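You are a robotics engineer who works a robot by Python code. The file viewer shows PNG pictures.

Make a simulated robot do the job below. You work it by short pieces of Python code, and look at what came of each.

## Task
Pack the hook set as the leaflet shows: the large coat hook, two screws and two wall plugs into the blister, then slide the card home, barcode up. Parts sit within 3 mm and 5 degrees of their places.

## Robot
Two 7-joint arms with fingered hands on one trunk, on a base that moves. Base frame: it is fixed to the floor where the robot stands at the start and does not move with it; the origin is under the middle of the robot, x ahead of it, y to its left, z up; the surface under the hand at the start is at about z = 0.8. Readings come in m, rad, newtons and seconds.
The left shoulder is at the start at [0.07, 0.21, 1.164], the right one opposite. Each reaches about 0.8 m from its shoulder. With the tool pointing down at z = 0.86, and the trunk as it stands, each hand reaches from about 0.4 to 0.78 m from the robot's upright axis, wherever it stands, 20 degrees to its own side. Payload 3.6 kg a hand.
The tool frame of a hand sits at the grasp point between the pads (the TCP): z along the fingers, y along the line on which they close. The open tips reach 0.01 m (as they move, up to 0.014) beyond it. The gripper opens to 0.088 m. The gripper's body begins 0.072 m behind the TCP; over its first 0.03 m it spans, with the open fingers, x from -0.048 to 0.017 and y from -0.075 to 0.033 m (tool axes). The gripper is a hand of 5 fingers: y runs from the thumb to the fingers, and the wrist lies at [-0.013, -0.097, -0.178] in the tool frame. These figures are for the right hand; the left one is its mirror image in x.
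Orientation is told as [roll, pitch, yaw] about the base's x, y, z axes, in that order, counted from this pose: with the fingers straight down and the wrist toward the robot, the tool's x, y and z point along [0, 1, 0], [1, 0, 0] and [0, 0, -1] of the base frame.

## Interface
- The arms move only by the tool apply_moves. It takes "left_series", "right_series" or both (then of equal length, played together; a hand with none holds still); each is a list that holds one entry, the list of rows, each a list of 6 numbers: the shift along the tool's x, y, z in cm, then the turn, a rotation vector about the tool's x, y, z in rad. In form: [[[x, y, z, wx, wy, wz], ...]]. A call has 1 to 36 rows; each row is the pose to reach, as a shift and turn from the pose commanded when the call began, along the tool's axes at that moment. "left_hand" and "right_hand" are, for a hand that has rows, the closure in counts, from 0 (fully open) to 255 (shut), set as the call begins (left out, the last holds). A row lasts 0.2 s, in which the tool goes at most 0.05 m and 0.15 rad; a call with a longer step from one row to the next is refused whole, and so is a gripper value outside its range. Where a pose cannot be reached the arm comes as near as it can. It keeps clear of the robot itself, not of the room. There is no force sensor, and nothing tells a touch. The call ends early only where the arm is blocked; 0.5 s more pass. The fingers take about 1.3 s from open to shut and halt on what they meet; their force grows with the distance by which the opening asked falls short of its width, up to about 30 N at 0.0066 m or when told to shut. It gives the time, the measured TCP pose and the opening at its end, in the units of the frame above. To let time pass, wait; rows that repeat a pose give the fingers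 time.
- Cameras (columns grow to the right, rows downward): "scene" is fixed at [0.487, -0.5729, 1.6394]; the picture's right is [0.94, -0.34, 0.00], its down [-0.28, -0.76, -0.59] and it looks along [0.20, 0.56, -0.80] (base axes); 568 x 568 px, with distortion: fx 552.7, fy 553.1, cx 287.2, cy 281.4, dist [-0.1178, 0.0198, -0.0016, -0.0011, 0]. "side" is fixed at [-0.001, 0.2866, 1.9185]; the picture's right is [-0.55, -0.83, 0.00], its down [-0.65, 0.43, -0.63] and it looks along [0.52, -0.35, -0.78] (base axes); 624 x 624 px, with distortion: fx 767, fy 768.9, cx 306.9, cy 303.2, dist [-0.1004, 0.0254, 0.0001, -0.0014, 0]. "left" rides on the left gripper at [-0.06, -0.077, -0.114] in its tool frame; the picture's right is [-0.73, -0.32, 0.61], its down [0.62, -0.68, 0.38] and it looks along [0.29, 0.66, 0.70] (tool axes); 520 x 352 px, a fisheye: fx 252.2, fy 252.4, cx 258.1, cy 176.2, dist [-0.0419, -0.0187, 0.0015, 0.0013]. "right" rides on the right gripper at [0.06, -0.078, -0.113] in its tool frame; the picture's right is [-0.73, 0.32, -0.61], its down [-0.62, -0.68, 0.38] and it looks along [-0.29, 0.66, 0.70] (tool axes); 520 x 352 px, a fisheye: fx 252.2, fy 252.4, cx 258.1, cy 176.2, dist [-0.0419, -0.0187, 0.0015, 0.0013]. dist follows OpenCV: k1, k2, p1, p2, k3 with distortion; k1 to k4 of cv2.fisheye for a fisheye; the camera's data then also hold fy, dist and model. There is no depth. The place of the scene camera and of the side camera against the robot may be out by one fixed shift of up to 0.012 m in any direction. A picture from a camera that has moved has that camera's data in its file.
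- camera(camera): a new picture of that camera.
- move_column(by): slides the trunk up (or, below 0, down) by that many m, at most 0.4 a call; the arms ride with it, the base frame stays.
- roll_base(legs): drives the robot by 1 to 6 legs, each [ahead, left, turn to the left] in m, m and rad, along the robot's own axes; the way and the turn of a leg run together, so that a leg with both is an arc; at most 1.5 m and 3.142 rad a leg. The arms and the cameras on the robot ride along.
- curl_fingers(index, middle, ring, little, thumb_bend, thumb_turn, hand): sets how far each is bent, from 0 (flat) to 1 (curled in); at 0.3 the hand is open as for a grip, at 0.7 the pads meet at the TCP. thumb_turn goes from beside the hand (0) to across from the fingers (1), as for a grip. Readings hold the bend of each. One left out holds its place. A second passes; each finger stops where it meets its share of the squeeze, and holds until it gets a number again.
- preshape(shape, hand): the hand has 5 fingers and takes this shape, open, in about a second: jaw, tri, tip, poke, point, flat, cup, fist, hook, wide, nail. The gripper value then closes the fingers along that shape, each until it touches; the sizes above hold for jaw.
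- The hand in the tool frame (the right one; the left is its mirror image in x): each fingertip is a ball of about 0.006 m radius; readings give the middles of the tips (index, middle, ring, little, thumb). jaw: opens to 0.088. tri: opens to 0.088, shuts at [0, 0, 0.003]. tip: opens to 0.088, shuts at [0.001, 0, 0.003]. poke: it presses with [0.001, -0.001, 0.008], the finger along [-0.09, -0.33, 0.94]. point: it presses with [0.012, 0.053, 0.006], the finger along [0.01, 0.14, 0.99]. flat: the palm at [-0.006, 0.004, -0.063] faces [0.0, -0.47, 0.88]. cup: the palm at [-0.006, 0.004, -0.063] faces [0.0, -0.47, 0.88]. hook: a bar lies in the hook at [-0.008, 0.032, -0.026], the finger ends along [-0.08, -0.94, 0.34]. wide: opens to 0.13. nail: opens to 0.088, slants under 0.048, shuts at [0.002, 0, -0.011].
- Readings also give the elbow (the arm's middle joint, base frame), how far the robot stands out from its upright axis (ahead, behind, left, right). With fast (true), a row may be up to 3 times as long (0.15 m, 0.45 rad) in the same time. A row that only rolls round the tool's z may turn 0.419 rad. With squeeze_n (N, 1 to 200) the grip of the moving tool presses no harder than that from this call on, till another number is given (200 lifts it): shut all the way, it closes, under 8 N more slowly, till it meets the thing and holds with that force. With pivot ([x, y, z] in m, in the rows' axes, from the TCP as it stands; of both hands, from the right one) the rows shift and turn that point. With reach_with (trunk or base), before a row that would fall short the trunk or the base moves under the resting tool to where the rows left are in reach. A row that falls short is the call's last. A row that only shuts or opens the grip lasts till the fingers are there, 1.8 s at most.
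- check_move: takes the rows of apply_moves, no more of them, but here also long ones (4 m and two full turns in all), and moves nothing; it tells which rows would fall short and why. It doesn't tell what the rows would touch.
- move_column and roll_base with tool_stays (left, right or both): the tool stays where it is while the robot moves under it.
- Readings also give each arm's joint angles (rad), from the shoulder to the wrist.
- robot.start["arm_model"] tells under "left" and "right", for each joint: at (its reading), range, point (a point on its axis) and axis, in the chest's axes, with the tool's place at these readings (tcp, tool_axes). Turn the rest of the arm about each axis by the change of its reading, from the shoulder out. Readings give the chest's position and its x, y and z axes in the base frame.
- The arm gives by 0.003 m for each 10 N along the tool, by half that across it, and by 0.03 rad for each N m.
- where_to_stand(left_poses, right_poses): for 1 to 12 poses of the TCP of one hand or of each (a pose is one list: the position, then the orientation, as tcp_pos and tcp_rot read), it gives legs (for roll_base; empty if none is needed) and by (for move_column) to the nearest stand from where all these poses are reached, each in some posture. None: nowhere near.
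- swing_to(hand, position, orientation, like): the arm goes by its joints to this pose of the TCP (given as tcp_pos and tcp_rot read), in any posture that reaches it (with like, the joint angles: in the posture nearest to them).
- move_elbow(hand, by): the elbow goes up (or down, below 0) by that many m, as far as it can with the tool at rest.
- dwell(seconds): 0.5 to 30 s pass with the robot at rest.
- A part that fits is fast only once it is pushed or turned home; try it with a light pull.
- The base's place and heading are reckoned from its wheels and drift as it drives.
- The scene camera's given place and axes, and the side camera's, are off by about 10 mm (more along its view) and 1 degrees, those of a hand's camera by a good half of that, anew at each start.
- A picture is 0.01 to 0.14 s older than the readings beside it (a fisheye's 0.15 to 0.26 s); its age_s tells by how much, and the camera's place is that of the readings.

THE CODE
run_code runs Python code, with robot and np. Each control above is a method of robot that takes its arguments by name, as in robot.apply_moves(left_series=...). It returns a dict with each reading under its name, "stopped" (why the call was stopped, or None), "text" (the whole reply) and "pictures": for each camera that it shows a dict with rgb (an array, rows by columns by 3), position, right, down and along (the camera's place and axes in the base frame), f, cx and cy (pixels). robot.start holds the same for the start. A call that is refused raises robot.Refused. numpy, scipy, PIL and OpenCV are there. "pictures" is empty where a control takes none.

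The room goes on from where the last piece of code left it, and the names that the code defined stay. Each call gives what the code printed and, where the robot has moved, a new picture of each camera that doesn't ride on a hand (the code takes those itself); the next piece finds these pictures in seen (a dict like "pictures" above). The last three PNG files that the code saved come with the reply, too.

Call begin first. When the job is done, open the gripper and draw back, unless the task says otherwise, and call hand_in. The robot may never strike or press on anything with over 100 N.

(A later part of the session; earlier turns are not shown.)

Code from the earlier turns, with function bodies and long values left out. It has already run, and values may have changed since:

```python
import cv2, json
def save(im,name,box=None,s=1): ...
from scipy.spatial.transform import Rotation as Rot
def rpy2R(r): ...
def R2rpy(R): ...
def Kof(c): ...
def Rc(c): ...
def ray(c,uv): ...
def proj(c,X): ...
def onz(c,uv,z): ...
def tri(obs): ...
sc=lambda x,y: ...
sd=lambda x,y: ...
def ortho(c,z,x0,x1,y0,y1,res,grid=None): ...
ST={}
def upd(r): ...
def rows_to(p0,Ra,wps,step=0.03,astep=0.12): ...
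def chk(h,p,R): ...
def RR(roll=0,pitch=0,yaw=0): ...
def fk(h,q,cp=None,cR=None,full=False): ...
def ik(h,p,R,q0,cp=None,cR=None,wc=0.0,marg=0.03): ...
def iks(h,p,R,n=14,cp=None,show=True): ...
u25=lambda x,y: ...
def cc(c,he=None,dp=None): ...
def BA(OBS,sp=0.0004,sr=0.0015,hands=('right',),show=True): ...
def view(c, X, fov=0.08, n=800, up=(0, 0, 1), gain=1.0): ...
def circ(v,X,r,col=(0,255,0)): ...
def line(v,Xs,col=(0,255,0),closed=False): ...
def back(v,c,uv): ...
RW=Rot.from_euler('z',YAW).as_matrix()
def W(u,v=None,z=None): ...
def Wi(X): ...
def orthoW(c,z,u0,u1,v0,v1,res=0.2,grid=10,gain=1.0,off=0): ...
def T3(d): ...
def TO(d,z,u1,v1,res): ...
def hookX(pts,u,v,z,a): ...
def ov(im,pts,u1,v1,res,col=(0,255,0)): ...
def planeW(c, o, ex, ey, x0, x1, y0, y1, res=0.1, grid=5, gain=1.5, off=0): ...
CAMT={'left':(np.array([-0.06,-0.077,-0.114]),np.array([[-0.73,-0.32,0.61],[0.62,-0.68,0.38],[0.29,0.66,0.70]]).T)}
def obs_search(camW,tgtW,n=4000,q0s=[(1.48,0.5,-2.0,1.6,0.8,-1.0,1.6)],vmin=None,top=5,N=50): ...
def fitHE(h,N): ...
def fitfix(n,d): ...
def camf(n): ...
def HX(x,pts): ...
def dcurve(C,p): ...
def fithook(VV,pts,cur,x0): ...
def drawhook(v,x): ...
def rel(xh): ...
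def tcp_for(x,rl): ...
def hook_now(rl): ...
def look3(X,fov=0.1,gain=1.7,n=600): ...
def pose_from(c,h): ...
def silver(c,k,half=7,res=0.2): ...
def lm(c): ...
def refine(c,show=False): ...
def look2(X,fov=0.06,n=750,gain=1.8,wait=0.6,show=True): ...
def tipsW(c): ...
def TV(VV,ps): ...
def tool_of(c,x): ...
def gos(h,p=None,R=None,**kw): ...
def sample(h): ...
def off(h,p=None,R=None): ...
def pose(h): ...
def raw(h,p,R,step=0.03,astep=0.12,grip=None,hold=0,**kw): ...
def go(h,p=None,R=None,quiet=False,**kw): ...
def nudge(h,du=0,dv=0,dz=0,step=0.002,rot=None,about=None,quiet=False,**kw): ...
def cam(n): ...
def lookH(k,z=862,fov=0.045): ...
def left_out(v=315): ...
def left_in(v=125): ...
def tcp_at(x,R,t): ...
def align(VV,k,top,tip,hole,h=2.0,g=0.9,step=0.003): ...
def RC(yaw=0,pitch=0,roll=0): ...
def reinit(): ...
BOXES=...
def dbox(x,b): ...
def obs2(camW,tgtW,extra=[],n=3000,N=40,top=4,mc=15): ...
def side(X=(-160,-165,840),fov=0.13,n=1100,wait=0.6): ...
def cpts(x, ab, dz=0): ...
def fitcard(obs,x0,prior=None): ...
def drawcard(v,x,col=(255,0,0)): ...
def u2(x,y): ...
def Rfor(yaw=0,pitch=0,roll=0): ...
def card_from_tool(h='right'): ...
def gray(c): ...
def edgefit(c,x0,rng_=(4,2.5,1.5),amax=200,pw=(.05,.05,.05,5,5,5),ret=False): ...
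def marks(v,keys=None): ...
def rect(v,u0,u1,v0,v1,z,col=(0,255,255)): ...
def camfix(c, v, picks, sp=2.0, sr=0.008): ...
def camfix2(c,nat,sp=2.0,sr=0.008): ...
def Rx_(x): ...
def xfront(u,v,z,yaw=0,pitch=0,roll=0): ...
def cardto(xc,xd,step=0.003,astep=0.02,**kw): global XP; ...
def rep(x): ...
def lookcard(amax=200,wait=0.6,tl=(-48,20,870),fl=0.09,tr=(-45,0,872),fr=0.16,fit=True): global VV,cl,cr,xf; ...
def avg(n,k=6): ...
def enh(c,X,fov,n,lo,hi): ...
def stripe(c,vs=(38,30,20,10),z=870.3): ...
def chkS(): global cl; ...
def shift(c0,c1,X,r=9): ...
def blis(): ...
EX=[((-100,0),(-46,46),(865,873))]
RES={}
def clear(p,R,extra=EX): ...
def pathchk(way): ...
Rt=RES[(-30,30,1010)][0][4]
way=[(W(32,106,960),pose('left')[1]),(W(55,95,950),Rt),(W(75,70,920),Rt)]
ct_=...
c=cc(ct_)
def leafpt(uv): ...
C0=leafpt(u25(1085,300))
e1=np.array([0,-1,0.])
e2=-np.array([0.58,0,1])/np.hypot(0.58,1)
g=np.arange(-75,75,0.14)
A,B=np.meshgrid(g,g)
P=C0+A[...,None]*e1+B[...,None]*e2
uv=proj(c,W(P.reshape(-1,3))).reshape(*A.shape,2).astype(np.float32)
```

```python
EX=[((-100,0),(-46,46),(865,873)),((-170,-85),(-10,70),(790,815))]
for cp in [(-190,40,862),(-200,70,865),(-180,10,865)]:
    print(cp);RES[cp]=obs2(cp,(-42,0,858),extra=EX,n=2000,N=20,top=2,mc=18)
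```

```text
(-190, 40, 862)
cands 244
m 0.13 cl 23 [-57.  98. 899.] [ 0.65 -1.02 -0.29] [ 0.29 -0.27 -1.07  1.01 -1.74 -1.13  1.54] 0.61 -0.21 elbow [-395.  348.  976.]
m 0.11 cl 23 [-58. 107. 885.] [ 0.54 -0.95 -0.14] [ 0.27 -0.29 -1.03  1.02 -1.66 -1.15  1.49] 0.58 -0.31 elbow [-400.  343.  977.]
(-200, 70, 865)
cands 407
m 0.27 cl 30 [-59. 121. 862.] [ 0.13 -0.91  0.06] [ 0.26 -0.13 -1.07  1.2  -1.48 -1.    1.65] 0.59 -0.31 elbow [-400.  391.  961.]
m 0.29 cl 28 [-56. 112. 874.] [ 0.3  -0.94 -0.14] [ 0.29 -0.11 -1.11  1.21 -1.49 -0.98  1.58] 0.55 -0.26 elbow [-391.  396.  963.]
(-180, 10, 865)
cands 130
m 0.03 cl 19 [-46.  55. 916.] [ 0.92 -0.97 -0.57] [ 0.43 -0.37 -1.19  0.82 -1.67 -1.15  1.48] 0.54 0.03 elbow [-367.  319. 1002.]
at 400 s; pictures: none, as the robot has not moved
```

```python
r_=RES[(-200,70,865)][1];pf,Rf=r_[3],r_[4]
way=[(W(30,110,965),Rt),(W(-56,120,955),Rf),(pf+np.array([0,0,0.002]),Rf)]
if pathchk(way):
    for p_,R_ in way:go('left',p_,R_,step=0.015,astep=0.08)
    upd(robot.dwell(seconds=0.7));cf=avg('left',8);cf['dp']=np.zeros(6);print(np.round(Wi(cf['position'])))
    save(view(cf,W(-40,5,855),0.16,1100,gain=1.6),'l.png');save(enh(cf,(-40,5,855),0.12,1200,40,120),'l0.png')
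```

```text
[(58, np.float64(0.24), np.float64(0.0)), (69, np.float64(0.3), np.float64(0.0)), (80, np.float64(0.27), np.float64(0.0)), (92, np.float64(0.23), np.float64(0.0)), (103, np.float64(0.2), np.float64(0.0))]
[(100, np.float64(0.09), np.float64(0.0)), (97, np.float64(0.25), np.float64(0.0)), (93, np.float64(0.28), np.float64(0.0)), (89, np.float64(0.3), np.float64(0.0)), (87, np.float64(0.32), np.float64(0.0))]
[(73, np.float64(0.32), np.float64(0.0)), (60, np.float64(0.31), np.float64(0.0)), (48, np.float64(0.3), np.float64(0.0)), (37, np.float64(0.29), np.float64(0.0)), (29, np.float64(0.28), np.float64(0.0))]
left [ 30. 110. 965.] reading-est [-1.   0.5  0.3] [-0.003 -0.    -0.001] gap 0.0
left [-56. 120. 955.] reading-est [-0.6 -0.5  1.4] [-0.001  0.002  0.001] gap 0.0
left [-56.2 112.  875.7] reading-est [ 0.5 -0.4  0.5] [-0.001 -0.    -0.   ] gap 0.0
[-199.   70.  866.]
at 406 s; pictures: scene, side, l.png, l0.png
```

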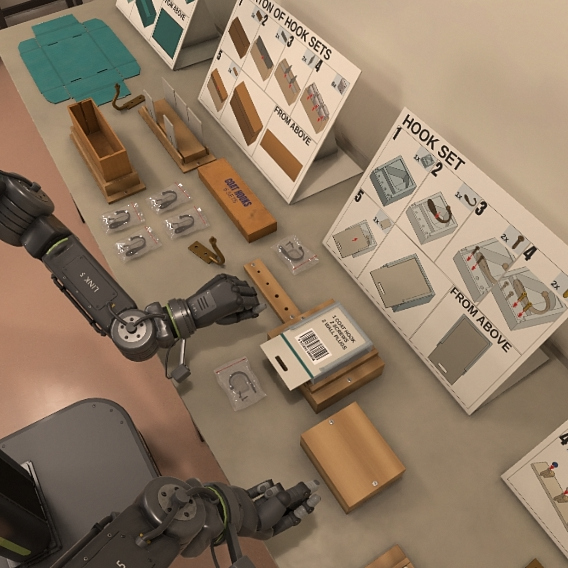

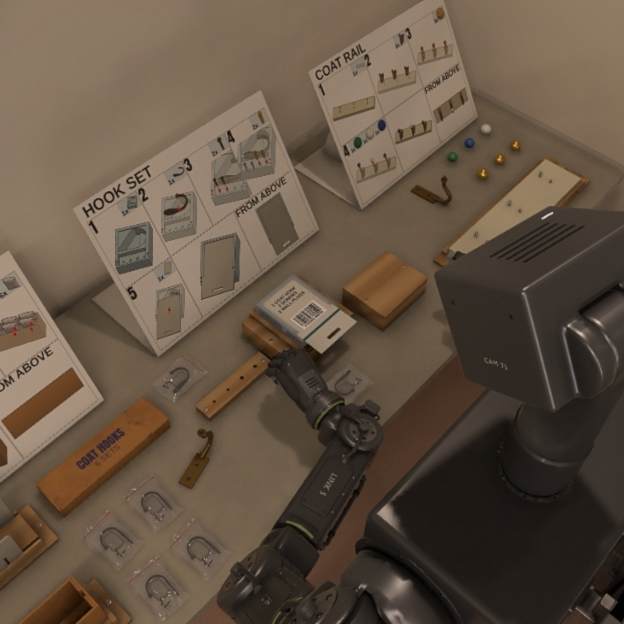

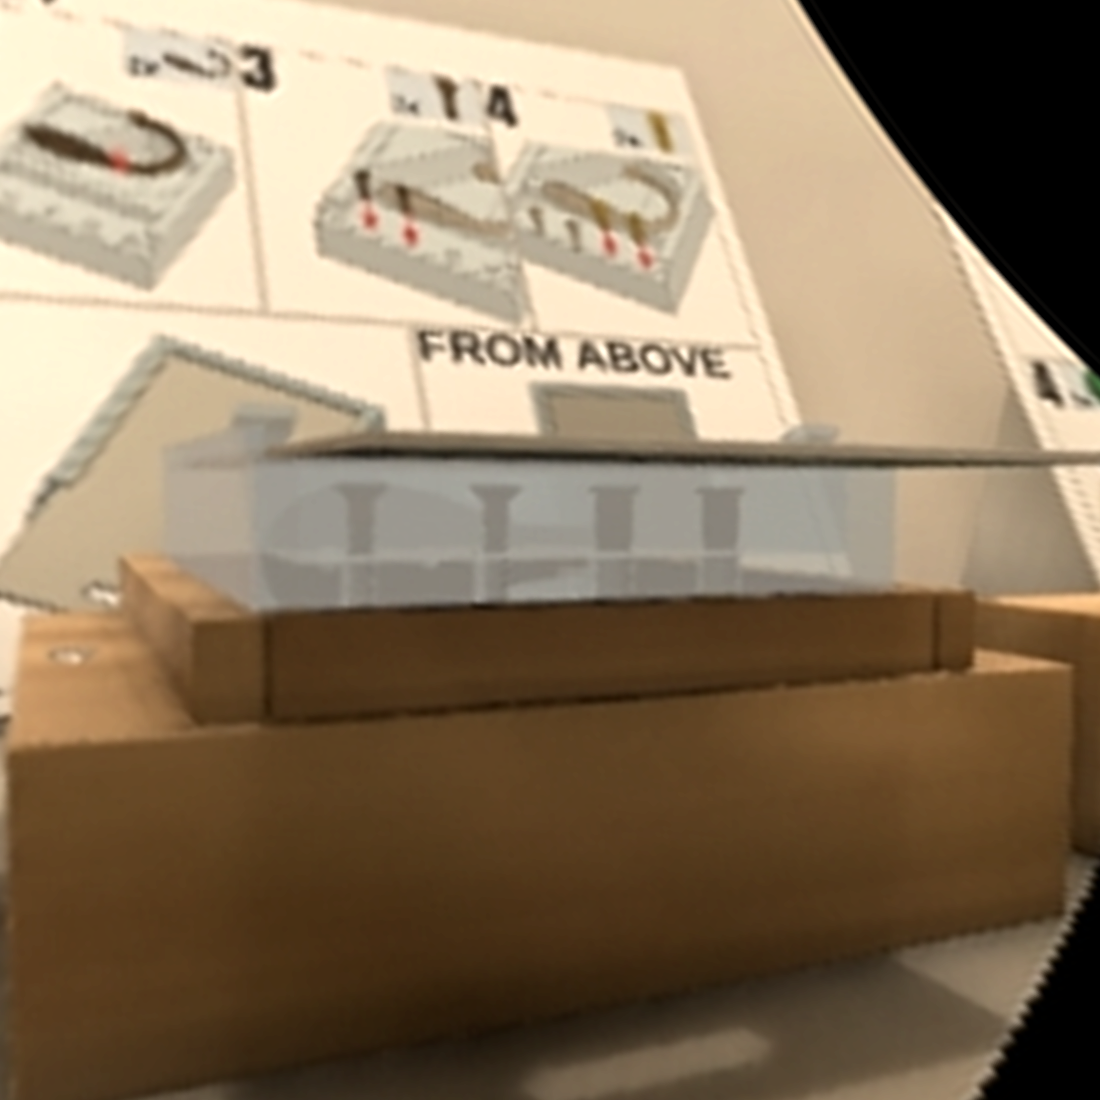

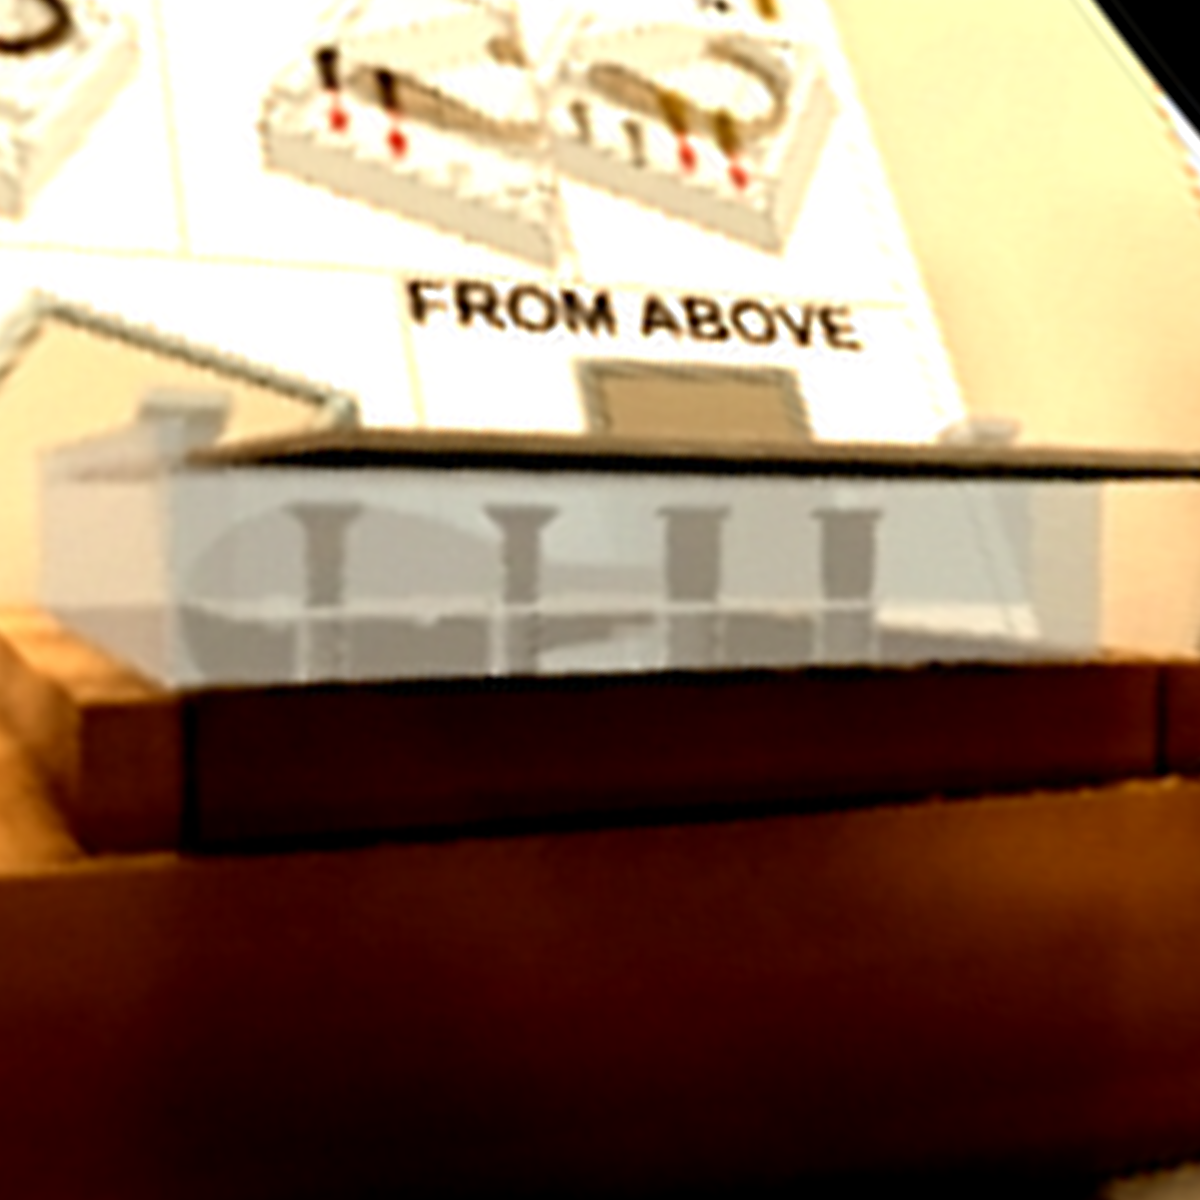

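```python
way=[(W(-60,120,960),Rf),(W(-110,240,1020),Rf)]
if pathchk(way):
    for p_,R_ in way:go('left',p_,R_,step=0.02)
go('right',W(-190,-250,1000),Rfor(),step=0.02)
upd(robot.preshape(shape='jaw',hand='left'));upd(robot.preshape(shape='jaw',hand='right'))
go('left',grip=0,hold=3);go('right',grip=0,hold=3)
upd(robot.dwell(seconds=2))
s=cam('scene');d=cam('side');save(s,'s.png',s=2);save(d,'d.png',s=2)
save(robot.start['pictures']['scene'],'s0.png',s=2)
```

```text
[(38, np.float64(0.3), np.float64(0.0)), (50, np.float64(0.3), np.float64(0.0)), (63, np.float64(0.31), np.float64(0.0)), (77, np.float64(0.32), np.float64(0.0)), (92, np.float64(0.32), np.float64(0.0))]
[(117, np.float64(0.37), np.float64(0.0)), (122, np.float64(0.42), np.float64(0.0)), (126, np.float64(0.46), np.float64(0.0)), (133, np.float64(0.44), np.float64(0.0)), (144, np.float64(0.33), np.float64(0.0))]
left [-60. 120. 960.] reading-est [ 0.4 -0.2 -0.9] [0.    0.003 0.002] gap 0.0
left [-110.  240. 1020.] reading-est [ 0.6 -0.5 -0.1] [-0.001  0.004 -0.   ] gap 0.0
right [-190. -250. 1000.] reading-est [ 0.5  1.1 -0.1] [-0.004  0.001 -0.004] gap 0.0123
left [-109.5  239.6 1019.9] reading-est [-0.1 -0.3  0.1] [-0.001 -0.001 -0.001] gap 0.0853
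right [-189.8 -249.5 1000. ] reading-est [ 0.4  0.7 -0.1] [-0.001  0.001 -0.   ] gap 0.0809
at 417 s; pictures: scene, side, s.png, d.png, s0.png
```

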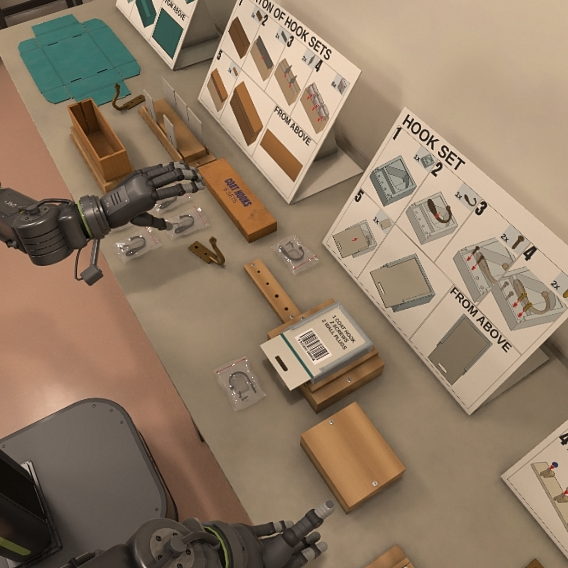

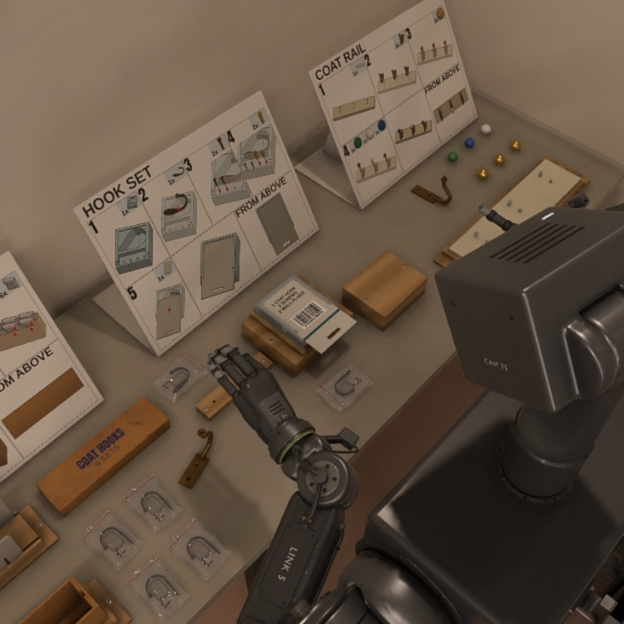

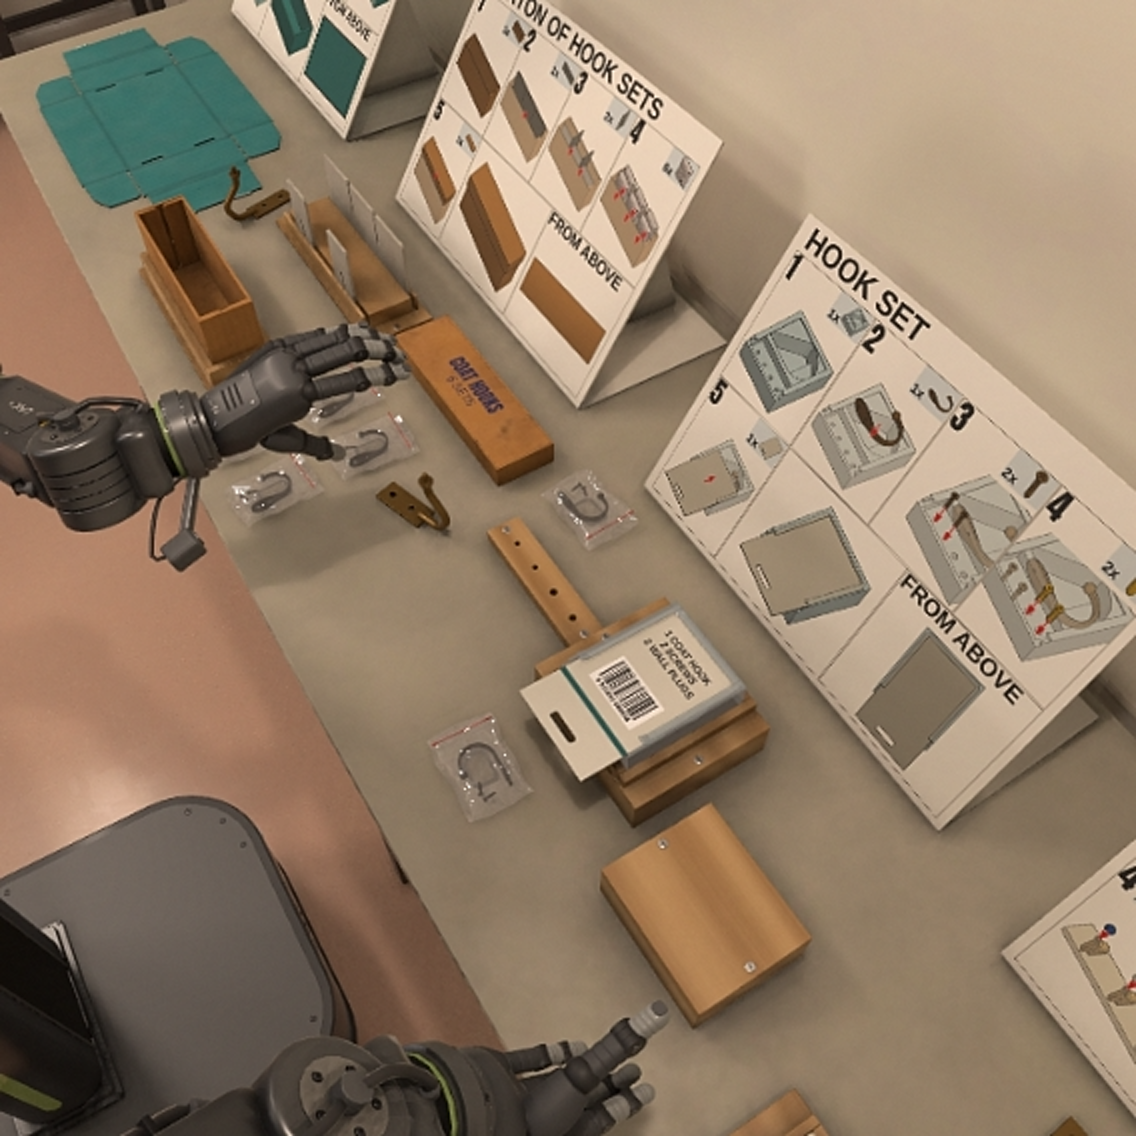

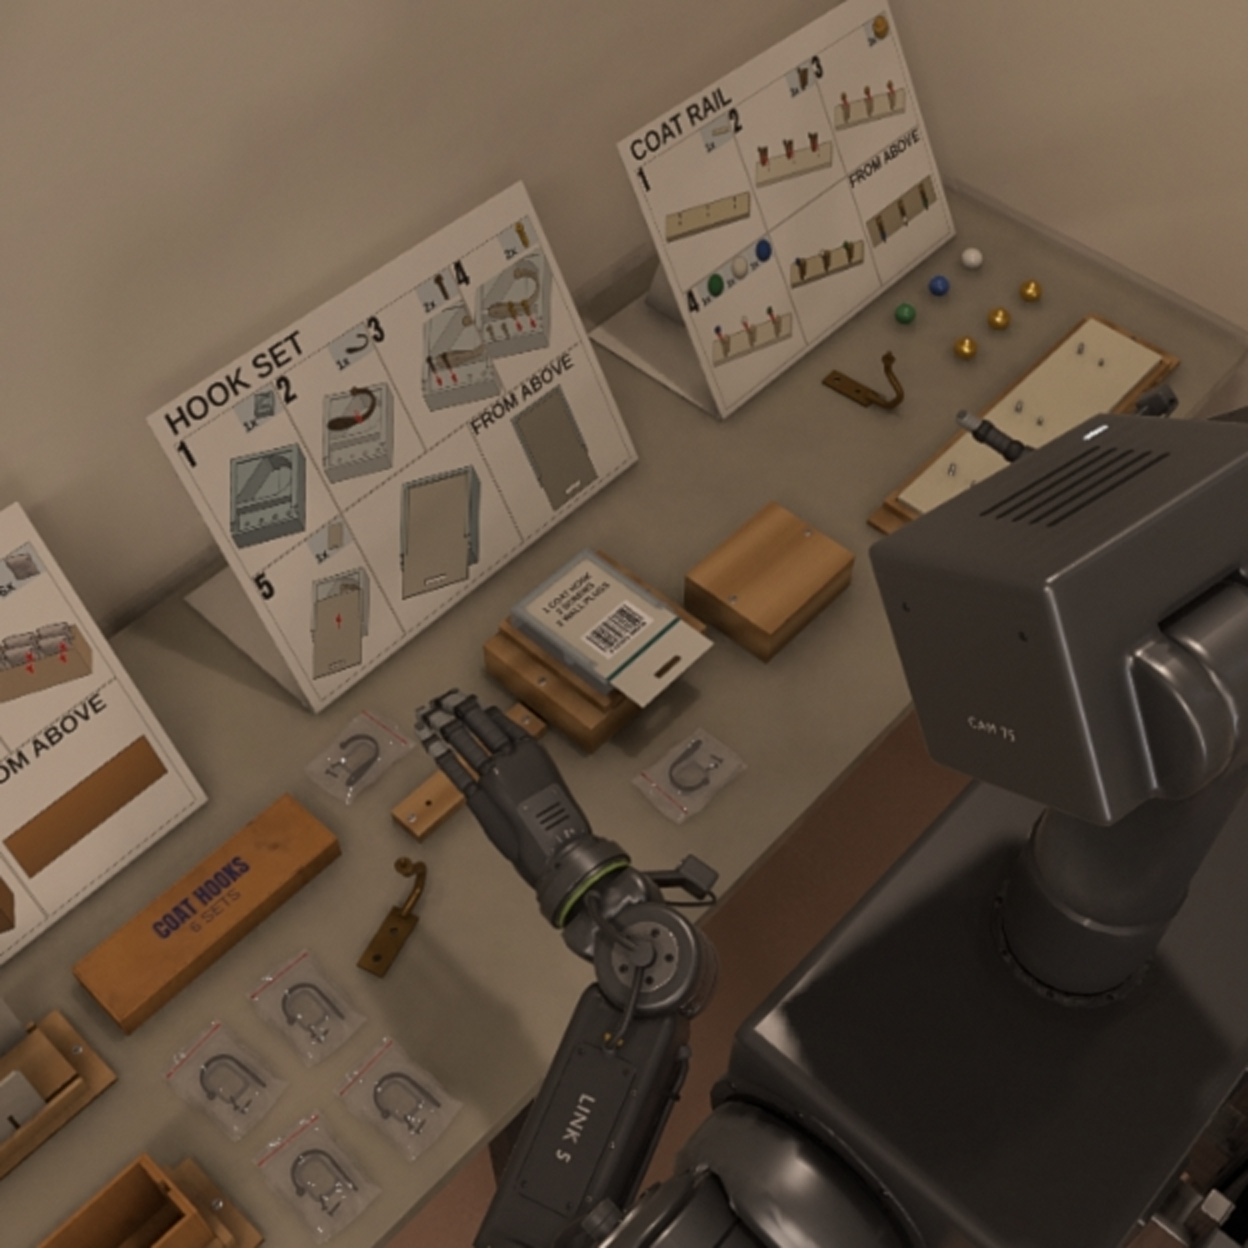

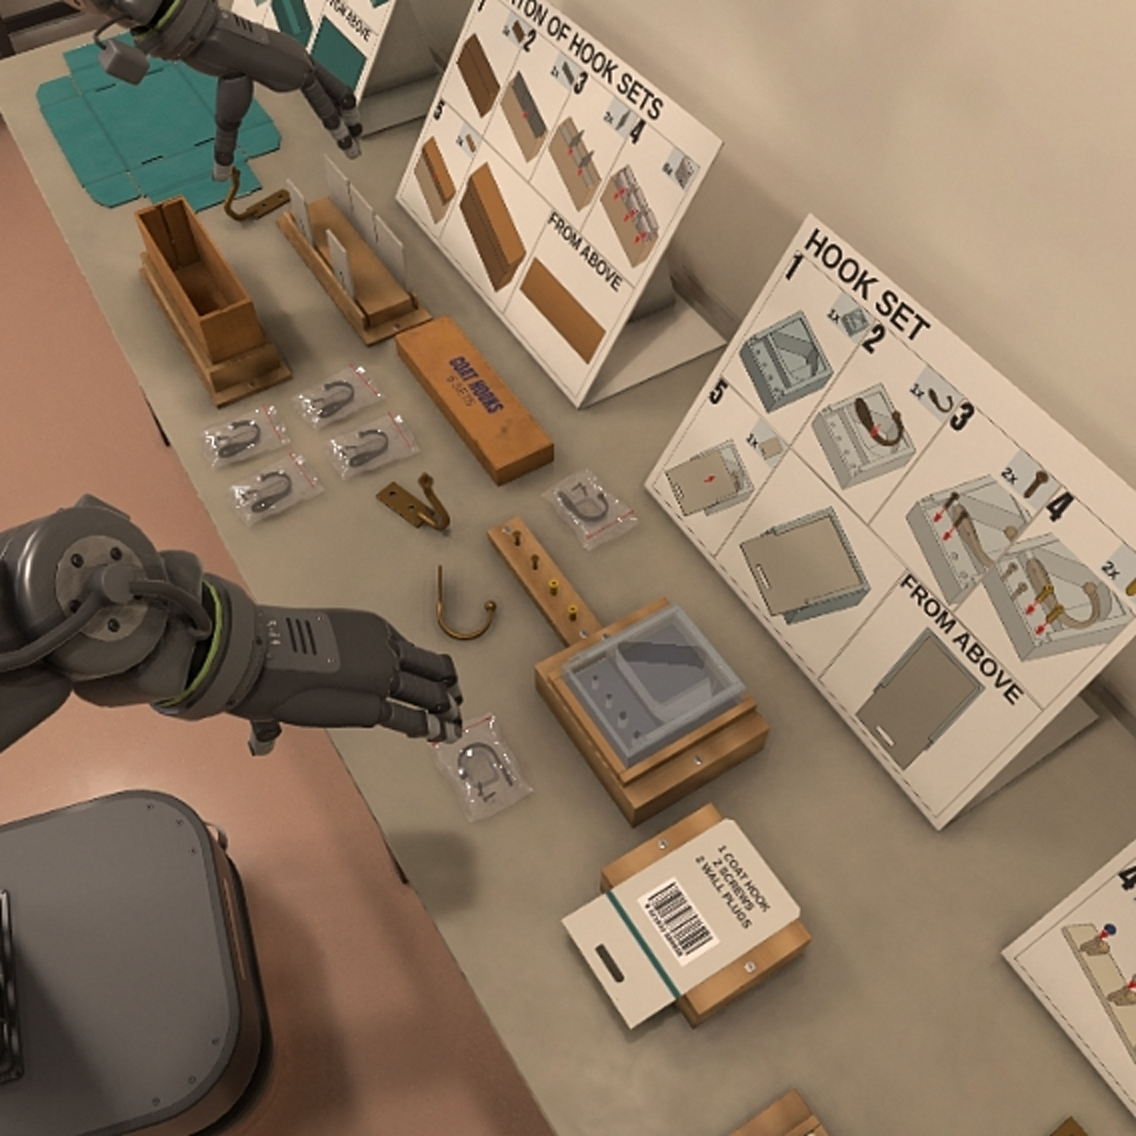

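Request:
hand_in()

```text
Handed in.
```

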